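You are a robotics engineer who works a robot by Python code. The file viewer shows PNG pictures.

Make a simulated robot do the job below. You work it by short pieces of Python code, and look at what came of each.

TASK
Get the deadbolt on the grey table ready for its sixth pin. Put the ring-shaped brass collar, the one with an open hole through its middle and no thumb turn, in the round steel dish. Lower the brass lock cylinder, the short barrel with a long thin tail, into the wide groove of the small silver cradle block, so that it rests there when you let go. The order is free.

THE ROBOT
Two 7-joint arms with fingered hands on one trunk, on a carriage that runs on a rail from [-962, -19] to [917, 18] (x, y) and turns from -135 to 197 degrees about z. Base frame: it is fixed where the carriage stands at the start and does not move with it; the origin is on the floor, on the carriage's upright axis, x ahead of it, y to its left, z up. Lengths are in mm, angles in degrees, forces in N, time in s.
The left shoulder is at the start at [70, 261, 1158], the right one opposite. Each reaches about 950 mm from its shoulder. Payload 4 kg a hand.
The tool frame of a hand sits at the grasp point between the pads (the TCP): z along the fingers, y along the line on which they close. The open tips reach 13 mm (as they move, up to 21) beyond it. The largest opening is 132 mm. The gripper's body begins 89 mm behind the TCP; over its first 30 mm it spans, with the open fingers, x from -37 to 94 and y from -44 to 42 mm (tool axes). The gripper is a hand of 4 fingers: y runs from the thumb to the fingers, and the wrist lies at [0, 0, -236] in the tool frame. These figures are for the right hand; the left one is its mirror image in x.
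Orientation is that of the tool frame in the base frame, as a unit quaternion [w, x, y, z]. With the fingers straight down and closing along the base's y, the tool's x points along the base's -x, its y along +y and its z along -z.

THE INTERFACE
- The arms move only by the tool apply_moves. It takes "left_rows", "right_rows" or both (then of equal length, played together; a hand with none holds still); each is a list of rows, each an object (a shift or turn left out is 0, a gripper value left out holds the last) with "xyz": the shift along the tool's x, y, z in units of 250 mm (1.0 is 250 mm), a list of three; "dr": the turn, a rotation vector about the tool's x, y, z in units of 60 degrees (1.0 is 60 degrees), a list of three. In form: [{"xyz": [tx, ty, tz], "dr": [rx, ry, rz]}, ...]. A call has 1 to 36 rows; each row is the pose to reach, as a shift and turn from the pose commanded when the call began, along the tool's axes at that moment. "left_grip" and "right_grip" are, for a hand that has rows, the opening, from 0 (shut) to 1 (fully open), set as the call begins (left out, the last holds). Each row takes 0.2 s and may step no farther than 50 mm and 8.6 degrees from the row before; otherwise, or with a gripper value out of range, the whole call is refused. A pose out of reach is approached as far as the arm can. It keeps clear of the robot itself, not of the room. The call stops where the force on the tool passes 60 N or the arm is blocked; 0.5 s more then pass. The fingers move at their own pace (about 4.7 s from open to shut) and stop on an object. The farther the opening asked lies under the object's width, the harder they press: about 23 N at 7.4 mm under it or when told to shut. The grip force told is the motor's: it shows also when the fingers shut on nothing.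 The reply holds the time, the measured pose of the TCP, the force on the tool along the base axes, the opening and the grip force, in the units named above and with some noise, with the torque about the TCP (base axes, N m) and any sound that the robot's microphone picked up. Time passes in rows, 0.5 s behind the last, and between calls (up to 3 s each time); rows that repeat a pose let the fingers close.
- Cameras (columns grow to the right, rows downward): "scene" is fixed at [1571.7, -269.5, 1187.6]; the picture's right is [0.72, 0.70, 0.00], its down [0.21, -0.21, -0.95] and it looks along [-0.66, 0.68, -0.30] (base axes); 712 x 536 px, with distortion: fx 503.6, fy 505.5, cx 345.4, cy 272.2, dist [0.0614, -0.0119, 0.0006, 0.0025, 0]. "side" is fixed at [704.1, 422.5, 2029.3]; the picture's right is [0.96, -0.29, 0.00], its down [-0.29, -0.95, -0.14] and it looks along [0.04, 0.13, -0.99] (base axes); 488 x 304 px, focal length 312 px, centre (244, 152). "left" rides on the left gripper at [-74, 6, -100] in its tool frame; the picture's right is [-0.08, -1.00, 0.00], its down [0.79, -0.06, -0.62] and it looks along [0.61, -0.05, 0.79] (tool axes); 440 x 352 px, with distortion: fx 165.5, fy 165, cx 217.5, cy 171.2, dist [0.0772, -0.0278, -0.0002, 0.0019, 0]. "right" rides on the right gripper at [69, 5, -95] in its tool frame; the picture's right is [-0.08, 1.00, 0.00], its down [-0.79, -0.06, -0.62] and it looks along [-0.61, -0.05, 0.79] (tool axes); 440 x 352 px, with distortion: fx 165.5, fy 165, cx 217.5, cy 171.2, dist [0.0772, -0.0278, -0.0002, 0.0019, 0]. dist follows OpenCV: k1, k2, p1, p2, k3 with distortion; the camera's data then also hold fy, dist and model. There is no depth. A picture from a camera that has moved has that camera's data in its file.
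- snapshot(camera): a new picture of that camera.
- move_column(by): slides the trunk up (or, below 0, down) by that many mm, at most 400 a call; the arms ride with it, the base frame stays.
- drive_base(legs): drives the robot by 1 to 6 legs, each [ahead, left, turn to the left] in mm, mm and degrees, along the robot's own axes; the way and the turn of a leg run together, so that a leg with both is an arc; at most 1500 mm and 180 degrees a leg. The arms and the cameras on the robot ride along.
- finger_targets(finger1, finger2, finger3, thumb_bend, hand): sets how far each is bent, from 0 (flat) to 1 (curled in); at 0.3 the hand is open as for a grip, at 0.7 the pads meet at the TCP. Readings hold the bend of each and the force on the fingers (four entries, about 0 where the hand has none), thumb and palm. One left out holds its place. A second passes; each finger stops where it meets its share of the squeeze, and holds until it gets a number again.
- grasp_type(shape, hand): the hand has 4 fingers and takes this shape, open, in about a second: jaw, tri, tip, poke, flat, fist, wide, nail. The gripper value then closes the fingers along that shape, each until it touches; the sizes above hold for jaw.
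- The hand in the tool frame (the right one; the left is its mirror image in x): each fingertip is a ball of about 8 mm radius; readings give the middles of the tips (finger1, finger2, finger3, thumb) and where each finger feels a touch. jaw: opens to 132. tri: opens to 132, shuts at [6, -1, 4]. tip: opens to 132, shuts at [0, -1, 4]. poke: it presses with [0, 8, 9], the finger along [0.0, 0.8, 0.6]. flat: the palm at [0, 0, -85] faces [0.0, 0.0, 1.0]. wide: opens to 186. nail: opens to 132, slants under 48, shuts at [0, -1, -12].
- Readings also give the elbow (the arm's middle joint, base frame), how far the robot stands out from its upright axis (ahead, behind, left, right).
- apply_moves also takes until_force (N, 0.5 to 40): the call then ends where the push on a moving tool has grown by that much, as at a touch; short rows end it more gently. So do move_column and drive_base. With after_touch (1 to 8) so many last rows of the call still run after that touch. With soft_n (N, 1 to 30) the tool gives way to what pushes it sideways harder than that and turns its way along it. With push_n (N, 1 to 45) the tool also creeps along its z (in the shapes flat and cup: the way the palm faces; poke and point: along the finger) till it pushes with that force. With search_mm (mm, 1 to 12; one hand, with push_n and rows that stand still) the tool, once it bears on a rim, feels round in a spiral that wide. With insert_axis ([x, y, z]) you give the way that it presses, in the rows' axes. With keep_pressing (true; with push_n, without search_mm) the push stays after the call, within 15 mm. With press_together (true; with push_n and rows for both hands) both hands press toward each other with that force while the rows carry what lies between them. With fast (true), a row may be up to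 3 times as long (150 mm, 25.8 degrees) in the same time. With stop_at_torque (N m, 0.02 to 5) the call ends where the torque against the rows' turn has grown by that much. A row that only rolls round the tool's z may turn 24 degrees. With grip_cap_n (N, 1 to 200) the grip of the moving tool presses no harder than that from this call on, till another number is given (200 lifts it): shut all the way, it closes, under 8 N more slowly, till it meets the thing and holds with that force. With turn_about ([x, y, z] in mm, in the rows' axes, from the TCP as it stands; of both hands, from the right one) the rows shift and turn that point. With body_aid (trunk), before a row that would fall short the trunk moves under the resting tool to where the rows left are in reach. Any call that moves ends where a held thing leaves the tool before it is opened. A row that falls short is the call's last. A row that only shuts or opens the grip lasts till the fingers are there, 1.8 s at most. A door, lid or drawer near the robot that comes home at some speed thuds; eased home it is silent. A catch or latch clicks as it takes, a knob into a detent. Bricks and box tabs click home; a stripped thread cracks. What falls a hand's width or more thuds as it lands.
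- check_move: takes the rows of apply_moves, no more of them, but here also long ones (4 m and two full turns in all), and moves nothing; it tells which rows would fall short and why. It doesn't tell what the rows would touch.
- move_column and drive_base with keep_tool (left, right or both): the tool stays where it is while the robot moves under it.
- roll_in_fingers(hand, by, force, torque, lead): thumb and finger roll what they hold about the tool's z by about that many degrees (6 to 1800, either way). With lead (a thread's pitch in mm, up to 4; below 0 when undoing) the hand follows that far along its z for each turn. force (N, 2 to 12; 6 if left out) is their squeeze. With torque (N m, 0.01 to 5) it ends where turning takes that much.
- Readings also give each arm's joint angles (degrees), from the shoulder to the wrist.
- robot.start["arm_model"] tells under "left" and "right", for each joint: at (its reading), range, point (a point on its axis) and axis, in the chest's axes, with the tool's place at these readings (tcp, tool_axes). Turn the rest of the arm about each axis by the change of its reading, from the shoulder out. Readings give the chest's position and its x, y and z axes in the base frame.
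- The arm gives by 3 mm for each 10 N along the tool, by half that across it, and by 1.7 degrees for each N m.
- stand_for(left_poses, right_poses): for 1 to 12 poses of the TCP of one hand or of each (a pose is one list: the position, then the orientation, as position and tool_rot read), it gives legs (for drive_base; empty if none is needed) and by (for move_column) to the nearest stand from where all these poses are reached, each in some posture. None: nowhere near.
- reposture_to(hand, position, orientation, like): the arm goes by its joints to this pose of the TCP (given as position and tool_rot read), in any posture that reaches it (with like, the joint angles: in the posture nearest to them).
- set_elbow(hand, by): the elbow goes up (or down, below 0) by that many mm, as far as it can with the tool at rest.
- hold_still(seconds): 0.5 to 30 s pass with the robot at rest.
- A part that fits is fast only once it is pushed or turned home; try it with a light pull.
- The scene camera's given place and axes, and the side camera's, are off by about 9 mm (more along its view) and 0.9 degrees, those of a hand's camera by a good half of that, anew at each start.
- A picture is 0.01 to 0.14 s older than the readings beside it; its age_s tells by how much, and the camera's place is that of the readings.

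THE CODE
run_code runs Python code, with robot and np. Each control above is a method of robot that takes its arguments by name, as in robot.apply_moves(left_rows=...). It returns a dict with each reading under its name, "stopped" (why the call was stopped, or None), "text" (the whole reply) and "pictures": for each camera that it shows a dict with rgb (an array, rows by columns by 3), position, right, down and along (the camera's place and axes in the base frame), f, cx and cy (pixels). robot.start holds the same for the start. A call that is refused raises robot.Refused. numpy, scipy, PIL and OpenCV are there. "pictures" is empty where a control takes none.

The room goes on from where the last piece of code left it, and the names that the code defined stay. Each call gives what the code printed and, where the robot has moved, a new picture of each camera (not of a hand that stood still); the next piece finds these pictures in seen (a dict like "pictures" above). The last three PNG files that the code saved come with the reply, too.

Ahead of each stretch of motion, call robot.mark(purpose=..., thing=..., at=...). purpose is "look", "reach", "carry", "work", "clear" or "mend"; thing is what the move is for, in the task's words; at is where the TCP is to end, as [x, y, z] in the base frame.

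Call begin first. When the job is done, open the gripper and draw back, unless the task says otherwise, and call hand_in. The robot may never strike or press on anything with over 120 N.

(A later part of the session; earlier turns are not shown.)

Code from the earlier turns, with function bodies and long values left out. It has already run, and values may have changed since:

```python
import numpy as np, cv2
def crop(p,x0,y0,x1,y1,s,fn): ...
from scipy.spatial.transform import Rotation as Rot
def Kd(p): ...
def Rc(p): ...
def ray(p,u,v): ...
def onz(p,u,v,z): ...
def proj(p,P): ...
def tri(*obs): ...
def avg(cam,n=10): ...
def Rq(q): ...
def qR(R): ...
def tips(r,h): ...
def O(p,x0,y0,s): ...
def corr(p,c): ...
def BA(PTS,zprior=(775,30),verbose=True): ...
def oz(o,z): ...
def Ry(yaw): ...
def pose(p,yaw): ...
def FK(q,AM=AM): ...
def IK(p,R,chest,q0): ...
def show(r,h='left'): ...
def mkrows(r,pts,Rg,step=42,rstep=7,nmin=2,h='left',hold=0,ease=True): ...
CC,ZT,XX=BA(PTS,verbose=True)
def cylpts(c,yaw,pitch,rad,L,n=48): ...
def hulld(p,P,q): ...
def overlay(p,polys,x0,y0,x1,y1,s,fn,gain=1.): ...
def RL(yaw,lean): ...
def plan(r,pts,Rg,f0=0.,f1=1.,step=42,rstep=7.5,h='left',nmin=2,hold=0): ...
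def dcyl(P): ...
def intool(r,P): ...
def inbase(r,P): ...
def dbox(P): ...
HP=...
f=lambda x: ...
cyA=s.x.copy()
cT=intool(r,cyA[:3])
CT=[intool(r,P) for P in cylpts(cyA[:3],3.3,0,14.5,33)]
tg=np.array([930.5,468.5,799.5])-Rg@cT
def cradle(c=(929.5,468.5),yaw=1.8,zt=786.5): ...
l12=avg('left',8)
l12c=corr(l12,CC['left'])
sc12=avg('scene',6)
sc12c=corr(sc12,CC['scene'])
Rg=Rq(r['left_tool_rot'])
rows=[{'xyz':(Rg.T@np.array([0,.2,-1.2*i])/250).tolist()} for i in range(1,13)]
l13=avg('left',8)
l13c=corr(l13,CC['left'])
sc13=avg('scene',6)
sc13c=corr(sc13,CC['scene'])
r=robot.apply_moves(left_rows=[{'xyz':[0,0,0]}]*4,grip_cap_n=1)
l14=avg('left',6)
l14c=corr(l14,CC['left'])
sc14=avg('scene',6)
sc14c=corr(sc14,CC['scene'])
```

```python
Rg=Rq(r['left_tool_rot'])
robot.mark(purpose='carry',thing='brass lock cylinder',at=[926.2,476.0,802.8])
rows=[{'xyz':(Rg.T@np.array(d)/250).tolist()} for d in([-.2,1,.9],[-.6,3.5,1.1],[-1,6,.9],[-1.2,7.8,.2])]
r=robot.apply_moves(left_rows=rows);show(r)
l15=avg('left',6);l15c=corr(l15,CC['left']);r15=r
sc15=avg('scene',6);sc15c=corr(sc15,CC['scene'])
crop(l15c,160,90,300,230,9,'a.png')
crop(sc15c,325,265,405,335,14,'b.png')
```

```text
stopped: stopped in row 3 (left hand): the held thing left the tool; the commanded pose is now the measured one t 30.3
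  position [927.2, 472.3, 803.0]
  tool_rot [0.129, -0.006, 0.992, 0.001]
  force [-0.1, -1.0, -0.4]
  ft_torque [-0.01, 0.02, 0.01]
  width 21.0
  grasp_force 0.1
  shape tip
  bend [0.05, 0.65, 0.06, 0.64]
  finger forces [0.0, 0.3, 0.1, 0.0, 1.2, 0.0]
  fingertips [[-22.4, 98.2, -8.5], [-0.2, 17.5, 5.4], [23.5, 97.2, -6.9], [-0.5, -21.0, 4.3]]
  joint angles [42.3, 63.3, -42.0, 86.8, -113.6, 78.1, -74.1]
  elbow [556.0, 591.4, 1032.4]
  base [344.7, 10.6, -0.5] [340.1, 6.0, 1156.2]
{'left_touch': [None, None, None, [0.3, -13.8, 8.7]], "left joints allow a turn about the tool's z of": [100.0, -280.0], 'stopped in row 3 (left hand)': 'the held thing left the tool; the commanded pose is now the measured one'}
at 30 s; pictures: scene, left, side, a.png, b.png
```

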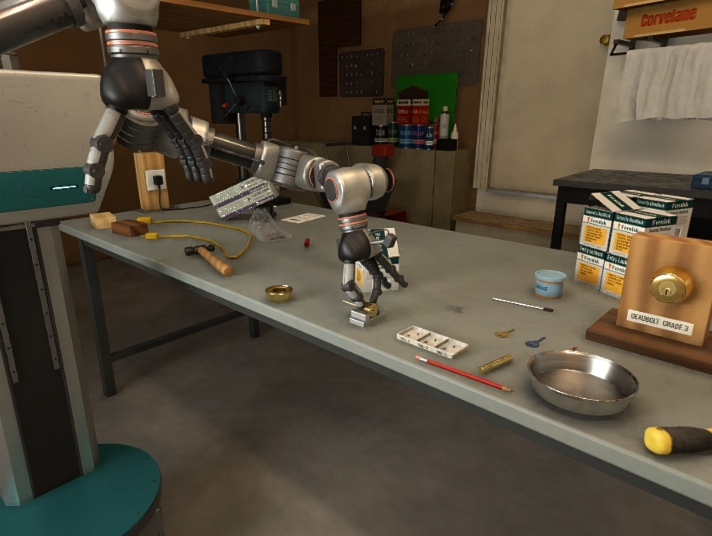

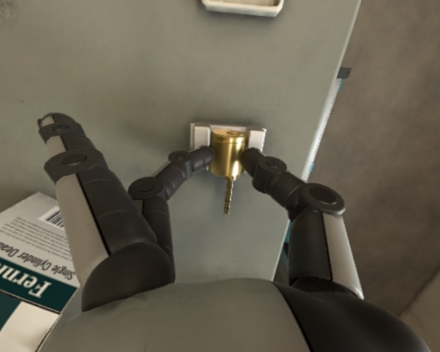

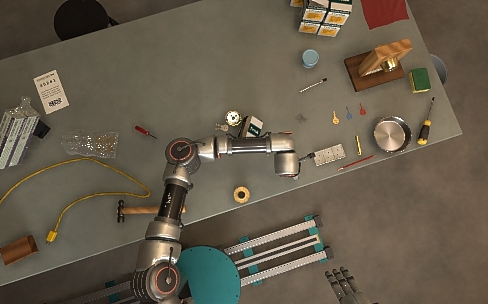

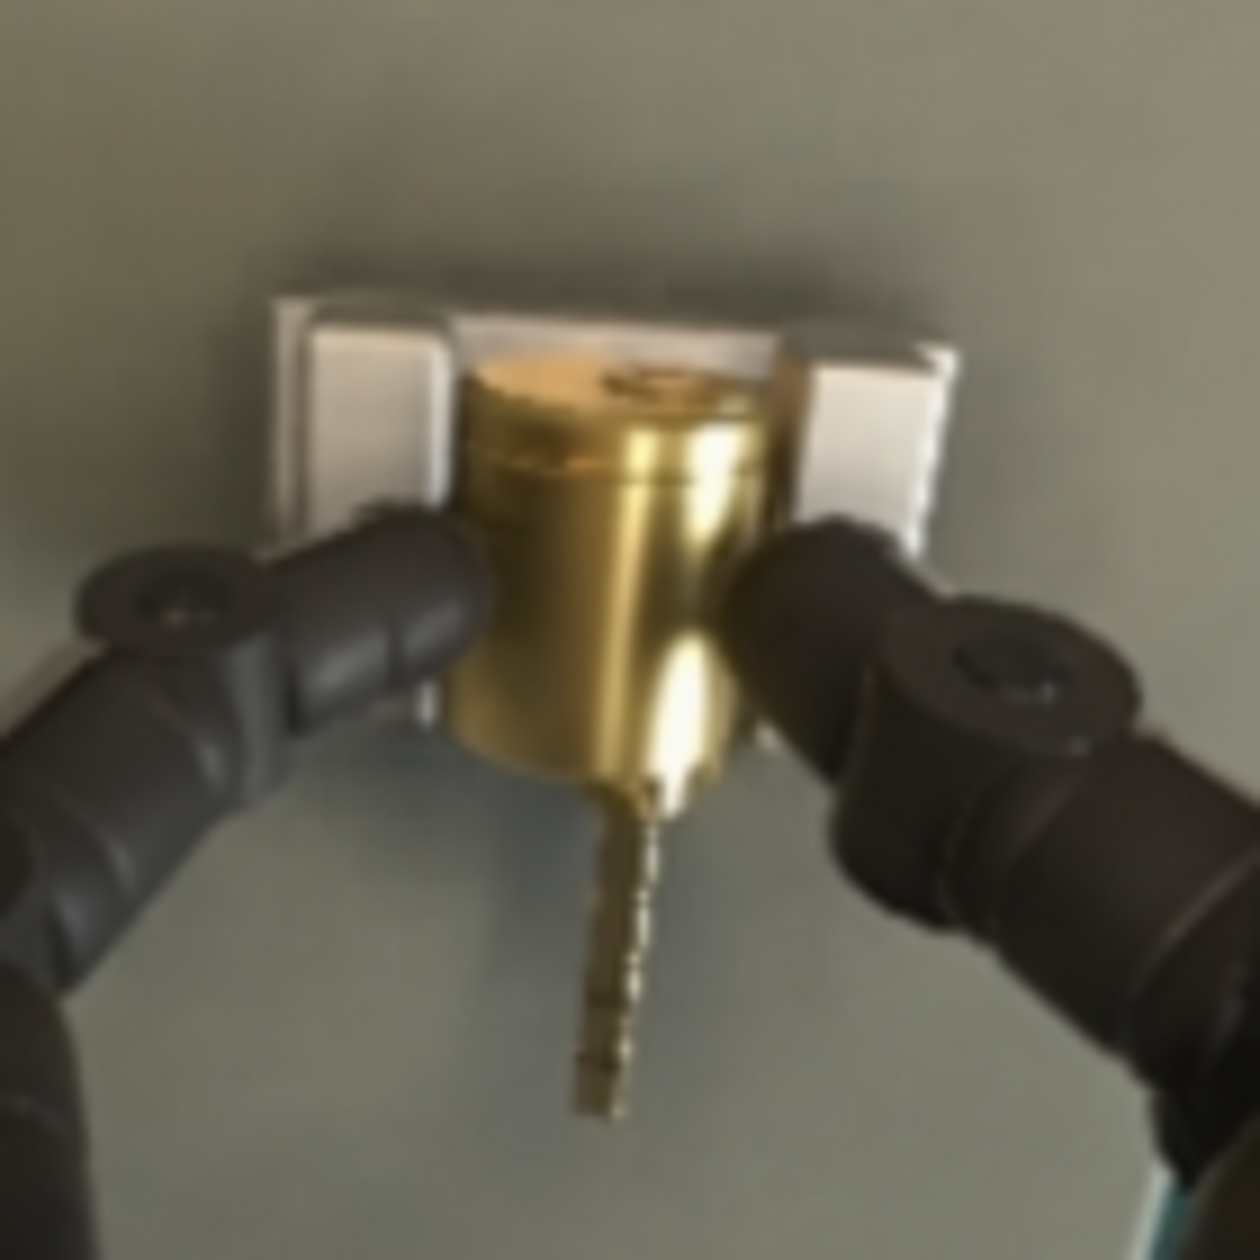

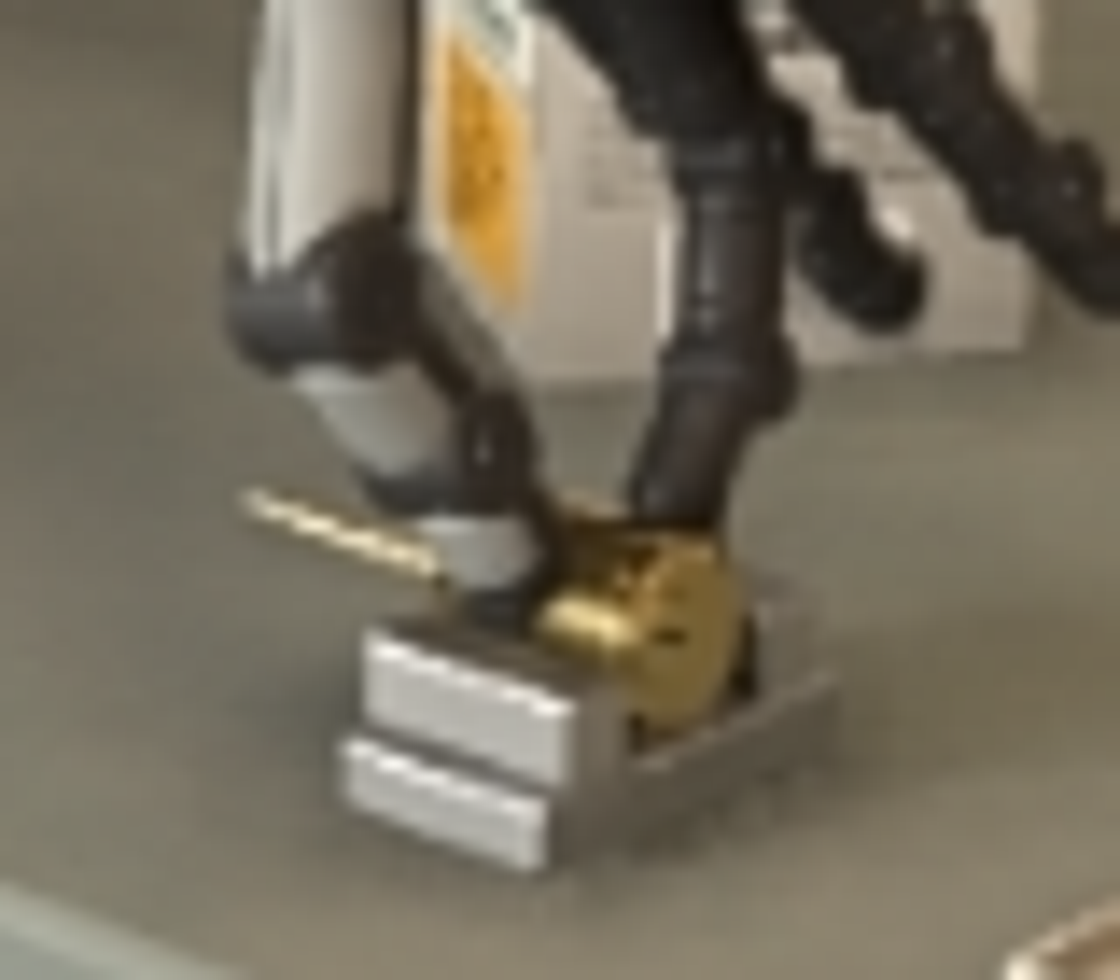

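```python
Rg=Rq(r['left_tool_rot'])
robot.mark(purpose='clear',thing='brass lock cylinder',at=[924,468,845])
rows=[{'xyz':(Rg.T@np.array(d)/250).tolist()} for d in([0,0,.5],[0,-.3,2],[0,-1,8],[-.5,-2,20],[-2,-3,34],[-3,-4,42])]
r=robot.apply_moves(left_rows=rows,left_grip=60/132,grip_cap_n=20);show(r)
l16=avg('left',6);l16c=corr(l16,CC['left']);r16=r
sc16=avg('scene',6);sc16c=corr(sc16,CC['scene'])
seat=cylpts(np.array([930.,468.5,786]),2.5,0,14.5,33)
overlay(l16c,seat,160,70,300,210,9,'a.png')
overlay(sc16c,seat,325,265,405,335,14,'b.png')
crop(sc16c,255,272,305,312,22,'c.png')
```

```text
stopped: None t 33.3
  position [921.5, 468.1, 845.4]
  tool_rot [0.129, -0.006, 0.992, 0.001]
  force [-0.1, 0.8, -0.5]
  ft_torque [0.02, -0.02, 0.0]
  width 59.6
  grasp_force 0.1
  shape tip
  bend [0.01, 0.52, 0.02, 0.52]
  finger forces [0.0, 0.0, 0.1, 0.1, 0.0, 0.0]
  fingertips [[-23.6, 103.4, -11.5], [0.1, 37.8, 4.8], [22.9, 101.1, -10.0], [0.1, -39.9, 3.8]]
  joint angles [45.4, 64.7, -41.0, 89.9, -112.0, 82.9, -72.6]
  elbow [554.4, 591.4, 1045.5]
  base [344.7, 10.7, -0.5] [340.2, 6.3, 1156.2]
{"left joints allow a turn about the tool's z of": [100.0, -270.0]}
at 33 s; pictures: scene, left, side, a.png, b.png, c.png
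```

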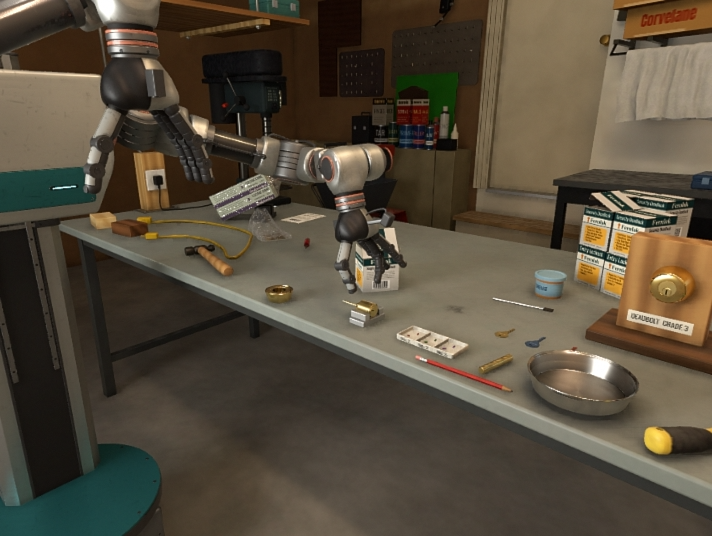

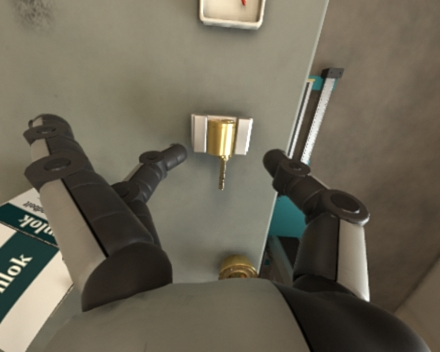

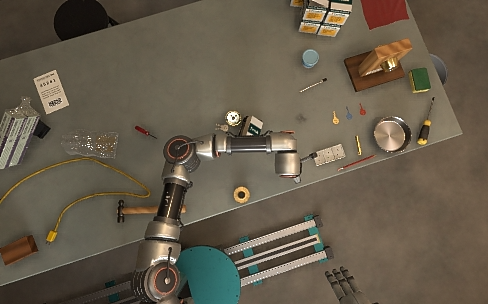

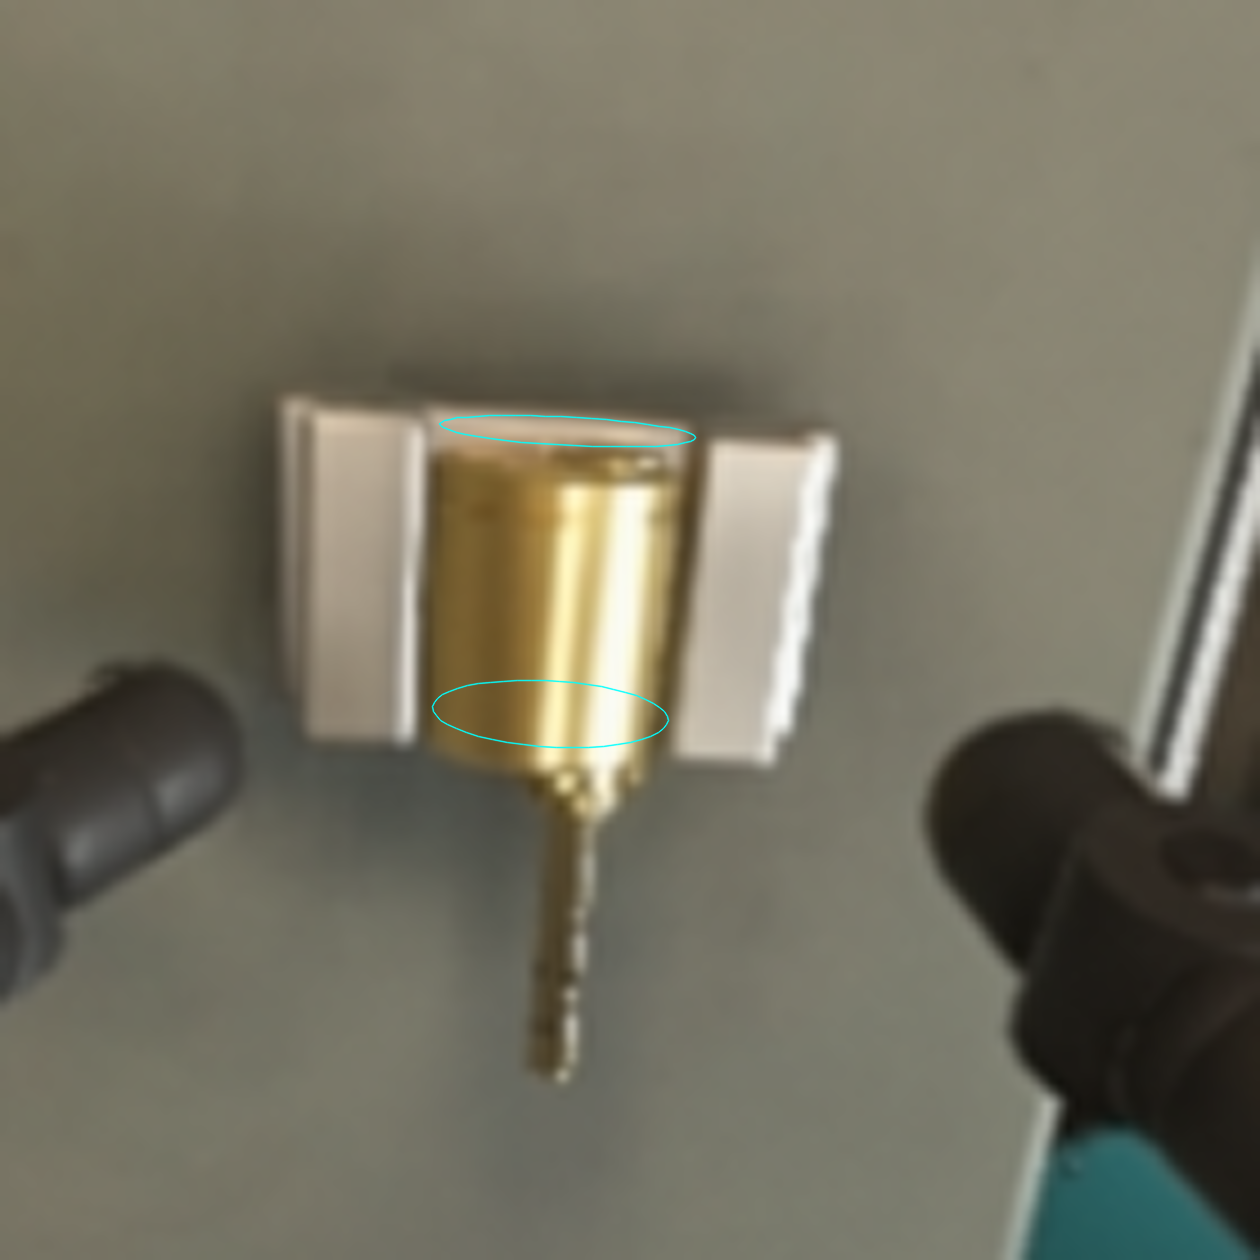

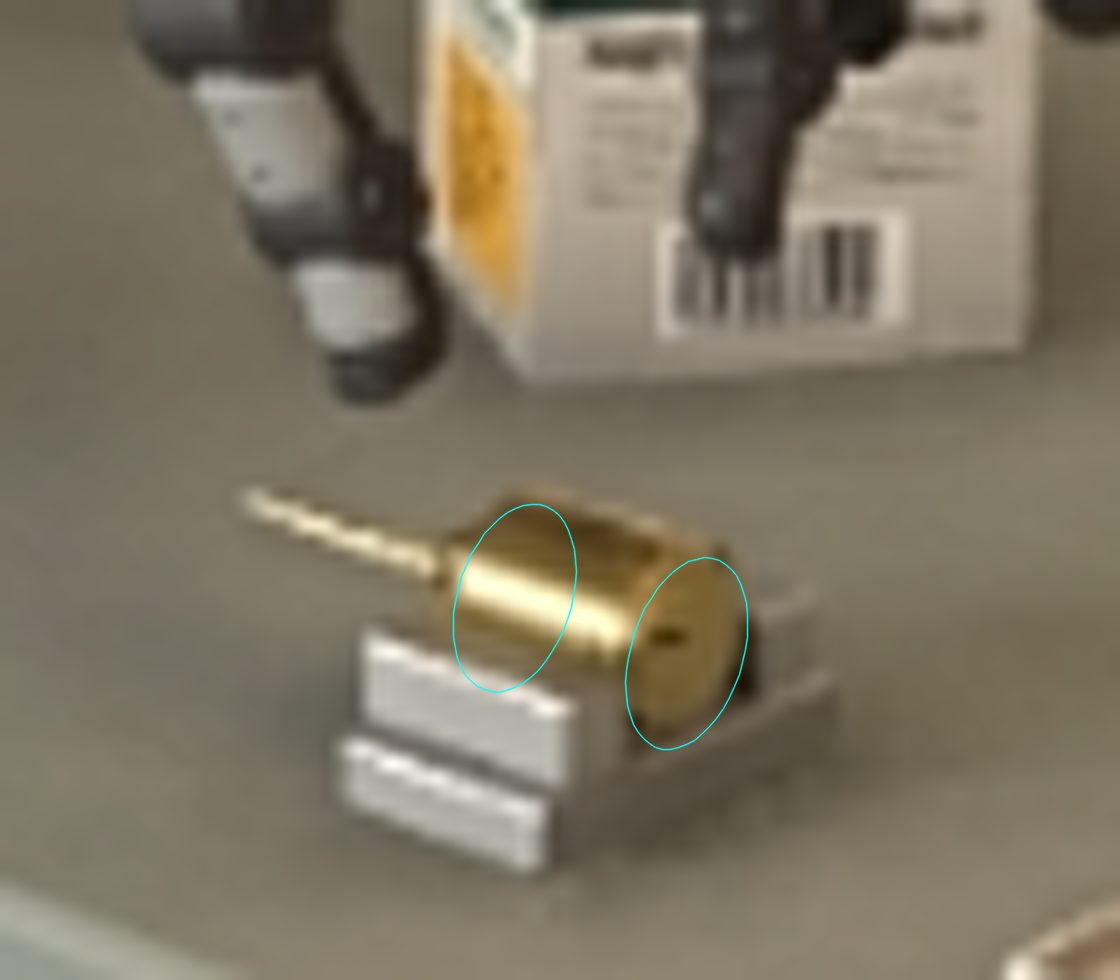

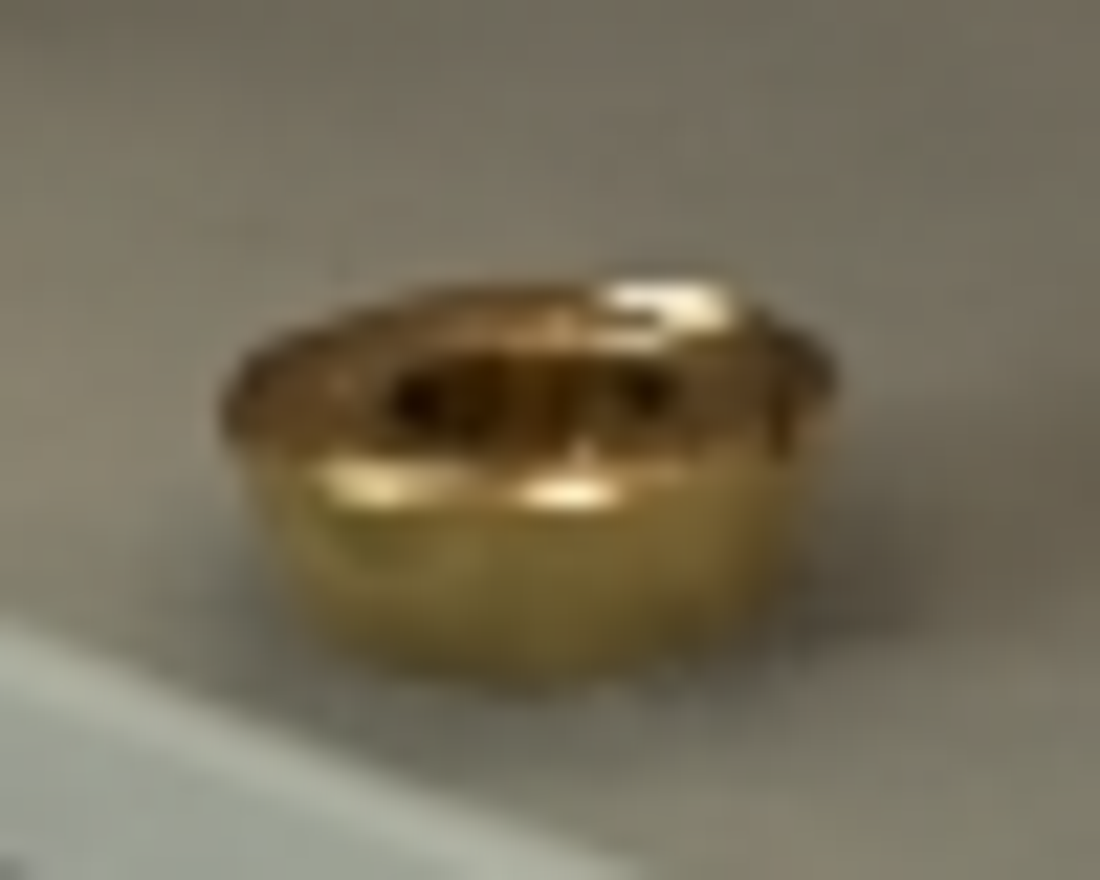

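```python
L=O(l16c,160,70,9);Sx=O(sc16c,325,265,14)
print('tail tip',tri(L(550,1077)[:3],Sx(241,497)[:3]),'tail root',tri(L(573,812)[:3],Sx(440,566)[:3]),'face',tri(L(558,460)[:3],Sx(678,635)[:3]))
robot.mark(purpose='reach',thing='ring-shaped brass collar',at=[699,420,780])
r=robot.grasp_type(shape='jaw',hand='left')
tg=np.array([698.5,421,826]);p0=np.array(r['left_position'])
rows,poses=plan(r,[p0+[-60,-35,20],tg+[30,0,45],tg],Ry(0),0,.9,step=42)
print([float(dbox(p+HP@R.T).min().round(0)) for p,R in poses])
ck=robot.check_move(left_rows=rows)['text'];print(len(rows),ck)
assert ck.startswith('every row')
r=robot.apply_moves(left_rows=rows,left_grip=94/132);show(r)
l17=avg('left',6);l17c=corr(l17,CC['left']);r17=r
sc17=avg('scene',6);sc17c=corr(sc17,CC['scene'])
def circ(c,rad): 
    th=np.linspace(0,2*np.pi,60,endpoint=False);return np.array(c)+rad*np.c_[np.cos(th),np.sin(th),0*th]
overlay(l17c,[circ([698.5,421,784],33)],130,70,320,220,6,'a.png')
overlay(sc17c,[circ([698.5,421,784],33)],235,240,325,320,12,'b.png')
```

```text
tail tip (array([862.6, 462.3, 789.6]), [1.1, 1.1]) tail root (array([901.7, 463.9, 789.1]), [0.0, 0.0]) face (array([943.6, 470.2, 787.9]), [0.2, 0.2])
[57.0, 44.0, 35.0, 45.0, 50.0, 53.0, 71.0, 84.0, 88.0]
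9 every row is in reach
left fingertips at the last pose, as now bent (base frame): [[723.0, 495.0, 821.0], [700.0, 493.0, 820.0], [677.0, 496.0, 822.0], [700.0, 348.0, 821.0]]
stopped: None t 36.5
  position [700.1, 420.4, 825.6]
  tool_rot [0.001, -0.002, 1.0, 0.001]
  force [-0.1, 0.1, 0.0]
  ft_torque [0.0, 0.0, 0.04]
  width 93.4
  grasp_force 0.1
  shape jaw
  bend [0.42, 0.42, 0.42, 0.42]
  finger forces [0.0, 0.0, 0.1, 0.0, 0.1, 0.1]
  fingertips [[-22.8, 55.0, 5.5], [-0.3, 54.4, 5.0], [23.0, 55.1, 4.8], [-0.1, -56.6, 3.2]]
  joint angles [30.2, 86.4, -44.7, 122.3, -100.6, 79.4, -54.1]
  elbow [453.2, 637.5, 1127.2]
  base [344.7, 10.7, -0.5] [340.2, 6.3, 1156.2]
{"left joints allow a turn about the tool's z of": [110.0, -220.0]}
at 37 s; pictures: scene, left, side, a.png, b.png
```

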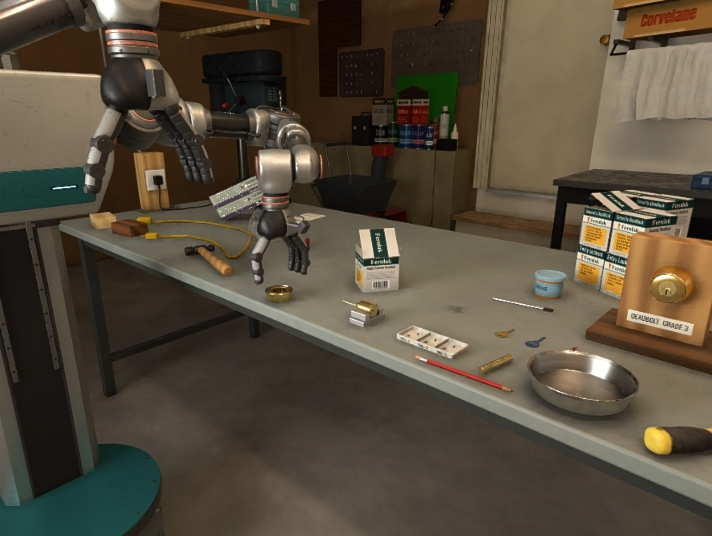

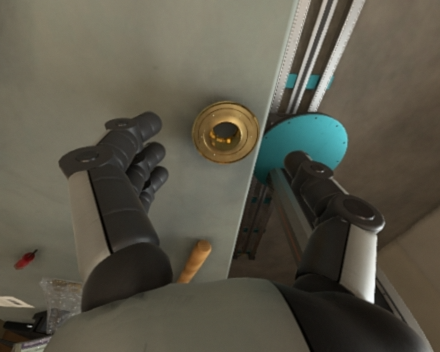

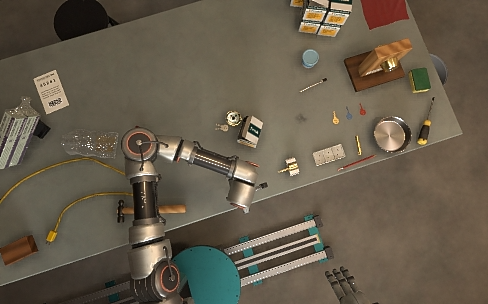

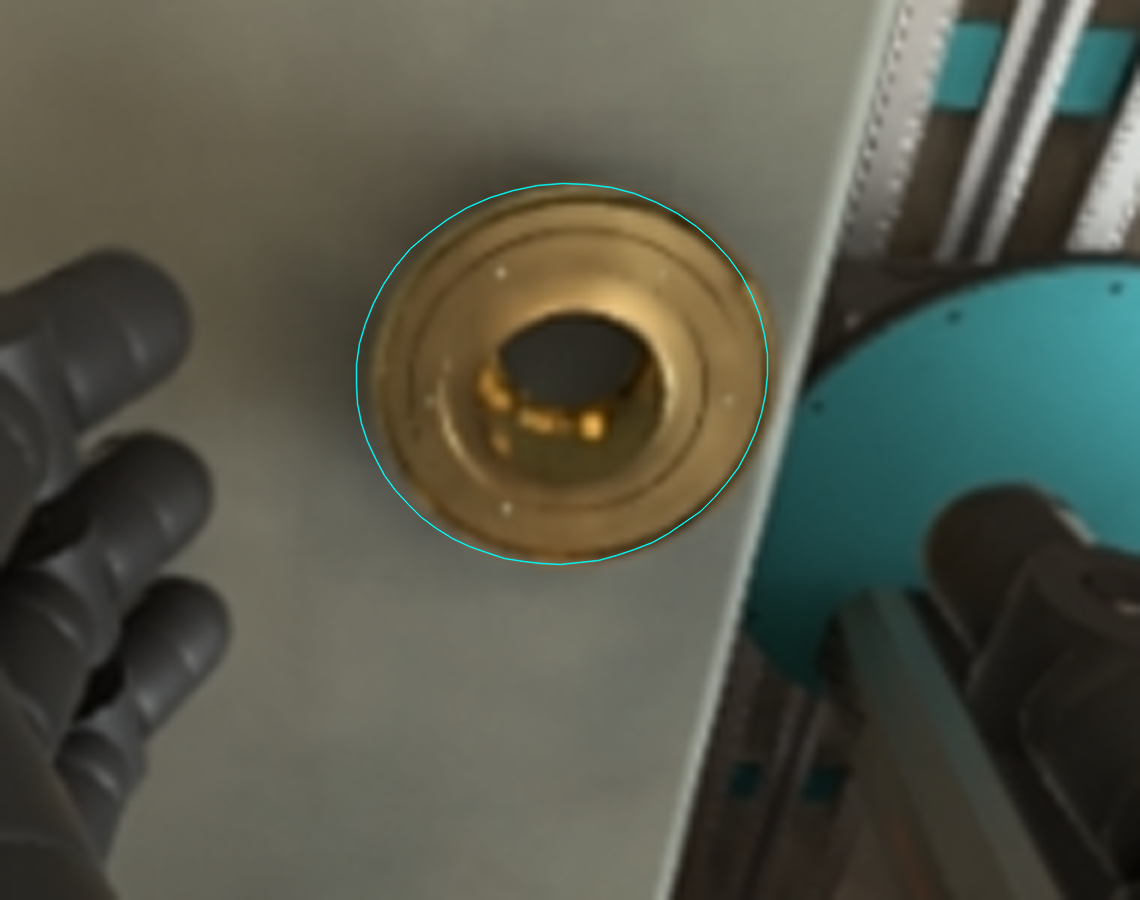

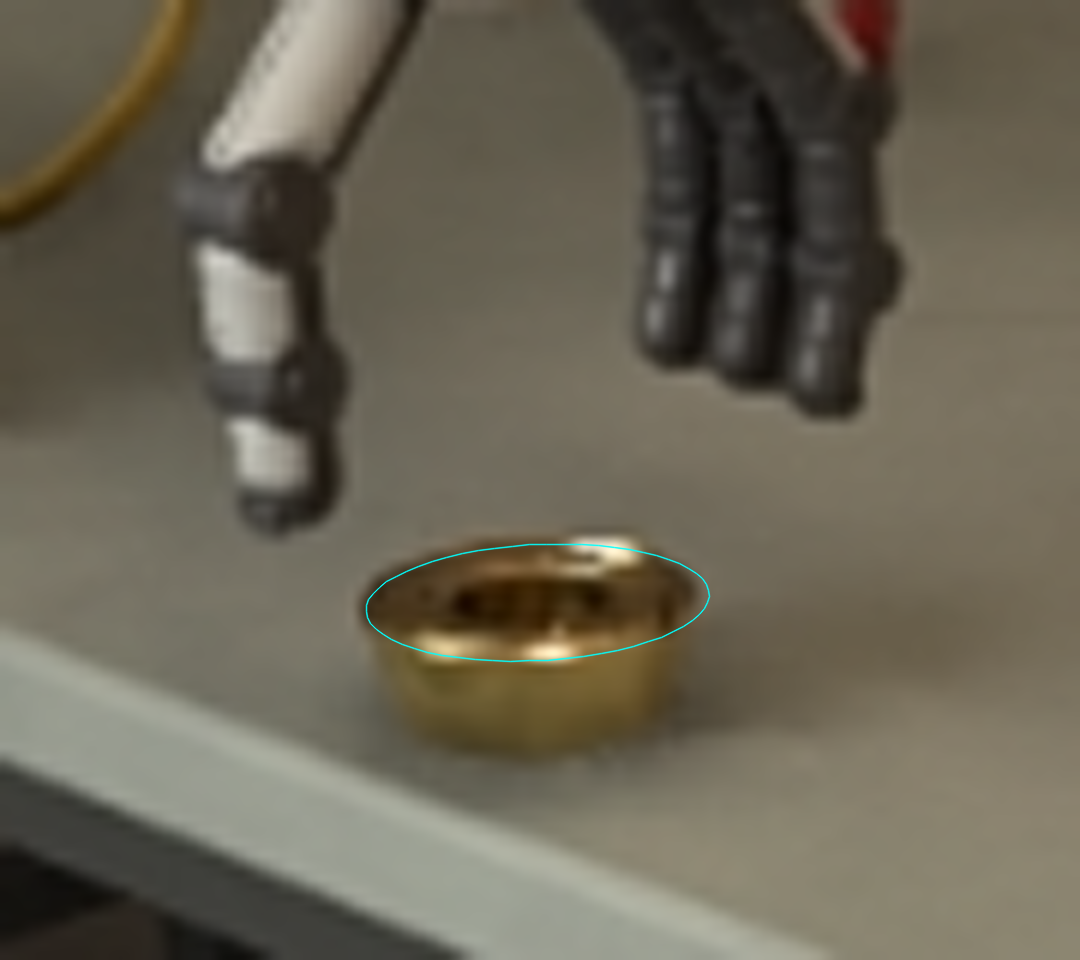

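```python
tg=np.array([698.2,419.6,781.])
robot.mark(purpose='reach',thing='ring-shaped brass collar',at=tg.tolist())
rows,poses=plan(r,[tg],Ry(0),step=15)
r=robot.apply_moves(left_rows=rows,left_grip=84/132);show(r)
l18=avg('left',6);l18c=corr(l18,CC['left']);r18=r
sc18=avg('scene',6);sc18c=corr(sc18,CC['scene'])
overlay(l18c,[circ([698.2,419,784.5],33)],130,80,330,240,6,'a.png')
overlay(sc18c,[circ([698.2,419,784.5],33)],235,240,325,320,12,'b.png')
```

```text
stopped: None t 37.7
  position [696.9, 421.0, 781.4]
  tool_rot [0.0, 0.002, 1.0, 0.0]
  force [-0.2, 0.6, -0.2]
  ft_torque [-0.01, 0.0, -0.03]
  width 83.5
  grasp_force 0.1
  shape jaw
  bend [0.45, 0.44, 0.45, 0.45]
  finger forces [0.0, 0.0, 0.0, 0.1, 0.0, 0.0]
  fingertips [[-22.6, 48.9, 5.6], [0.3, 50.4, 5.9], [23.4, 50.1, 4.7], [-0.6, -50.8, 3.6]]
  joint angles [26.8, 83.7, -47.4, 119.8, -105.3, 75.3, -54.5]
  elbow [461.2, 634.3, 1107.0]
  base [344.7, 10.7, -0.5] [340.1, 6.3, 1156.2]
{"left joints allow a turn about the tool's z of": [110.0, -220.0]}
at 38 s; pictures: scene, left, side, a.png, b.png
```

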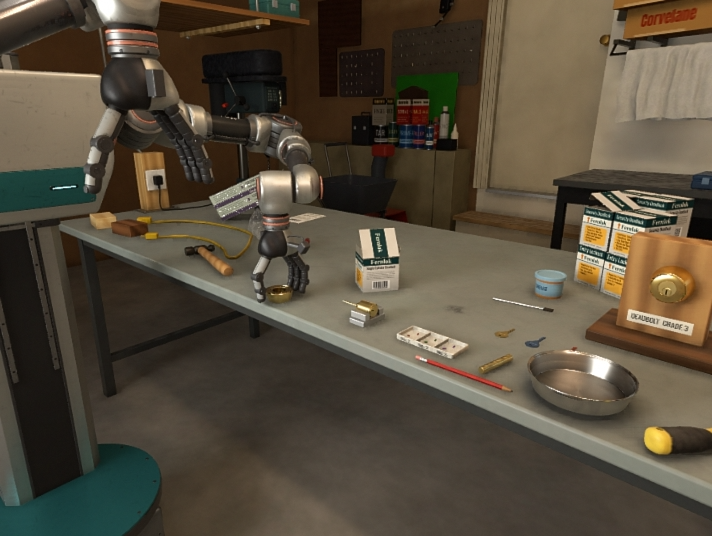

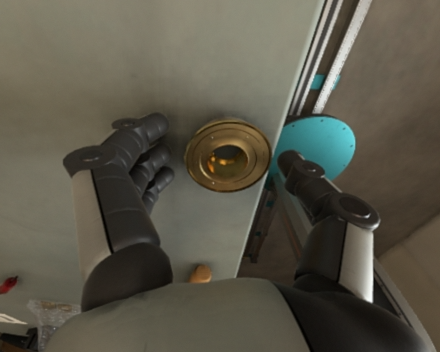

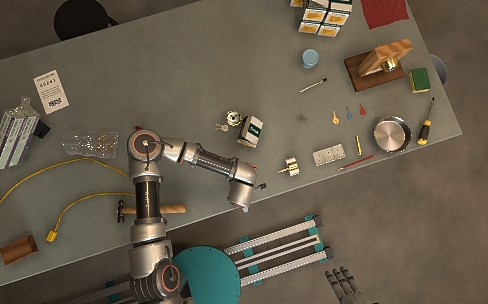

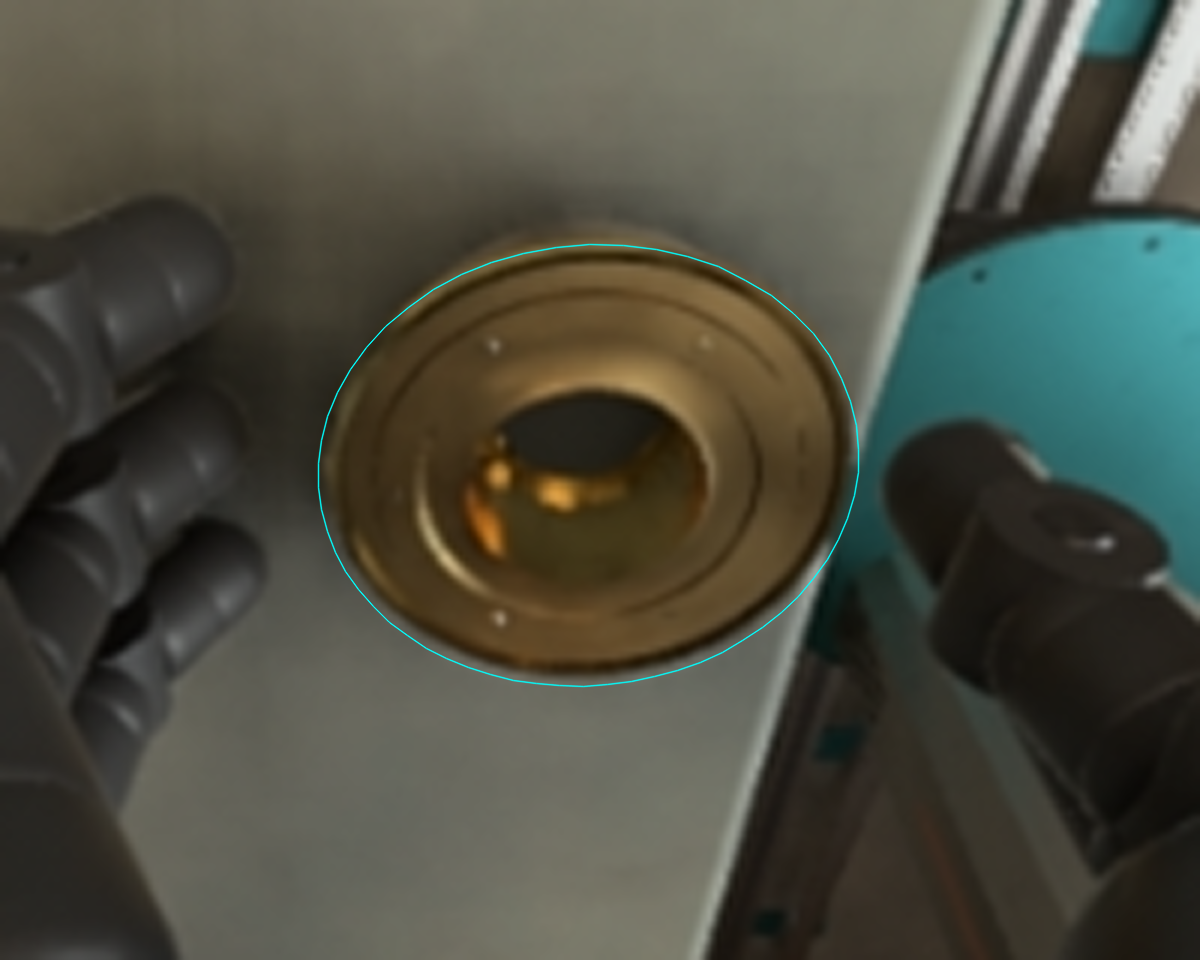

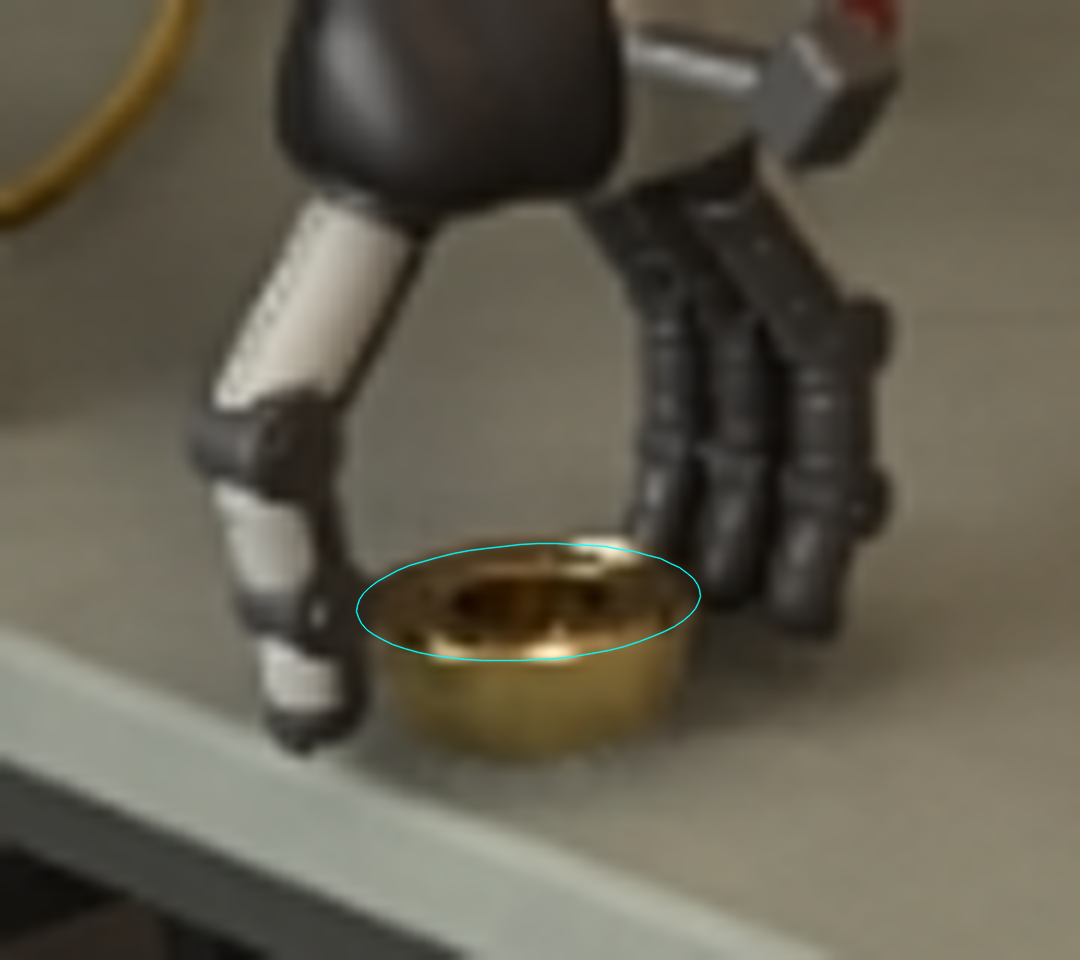

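```python
Rg=Rq(r['left_tool_rot'])
d=Rg.T@np.array([1.7,-1.4,-1.])/250
r=robot.apply_moves(left_rows=[{'xyz':d.tolist()}]*7,left_grip=0,grip_cap_n=17);show(r)
l19=avg('left',6);l19c=corr(l19,CC['left']);r19=r
crop(l19c,130,80,330,240,6,'a.png')
scn=corr(avg('scene',6),CC['scene']);sdn=corr(avg('side',6),CC['side'])
Cc=O(sdn,270,50,6)
print('dish floor',[oz(Cc(*q),763) for q in ((716,515),(625,512),(810,516))])
dc=oz(Cc(716,515),763)
overlay(scn,[circ(dc,64),circ(dc+[0,0,32],76)],510,335,660,430,8,'b.png')
overlay(sdn,[circ(dc,64),circ(dc+[0,0,32],76)],330,25,450,165,8,'c.png')
print('stand top front-left',tri((scn,631,236),(sdn,378,56.5)))
```

```text
stopped: None t 39.6
  position [699.9, 419.4, 779.8]
  tool_rot [0.001, 0.002, 1.0, 0.0]
  force [0.5, 0.2, 0.0]
  ft_torque [0.0, -0.01, 0.0]
  width 54.3
  grasp_force 0.0
  shape jaw
  bend [0.59, 0.53, 0.58, 0.51]
  finger forces [0.1, 0.1, 0.8, 0.1, 0.7, 0.0]
  fingertips [[-22.9, 27.1, 4.6], [0.6, 34.9, 4.9], [23.1, 28.4, 4.9], [0.4, -42.3, 3.8]]
  joint angles [27.0, 83.3, -47.3, 119.5, -105.6, 75.6, -54.4]
  elbow [463.0, 634.2, 1107.4]
  base [344.7, 10.7, -0.5] [340.2, 6.4, 1156.2]
{'left_mean force': [0.01, 0.02, -0.03], 'left_touch': [None, None, [19.1, 21.5, 4.5], [1.0, -33.8, -2.6]], 'right_mean force': [0.06, 0.05, -0.04], "left joints allow a turn about the tool's z of": [110.0, -220.0]}
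dish floor [array([1356.9,  473.3,  763. ]), array([1297.1,  493.6,  763. ]), array([1419.3,  453.6,  763. ])]
stand top front-left (array([1319.3,  750.4,  957.6]), [2.1, 2.1])
at 40 s; pictures: scene, left, side, a.png, b.png, c.png
```

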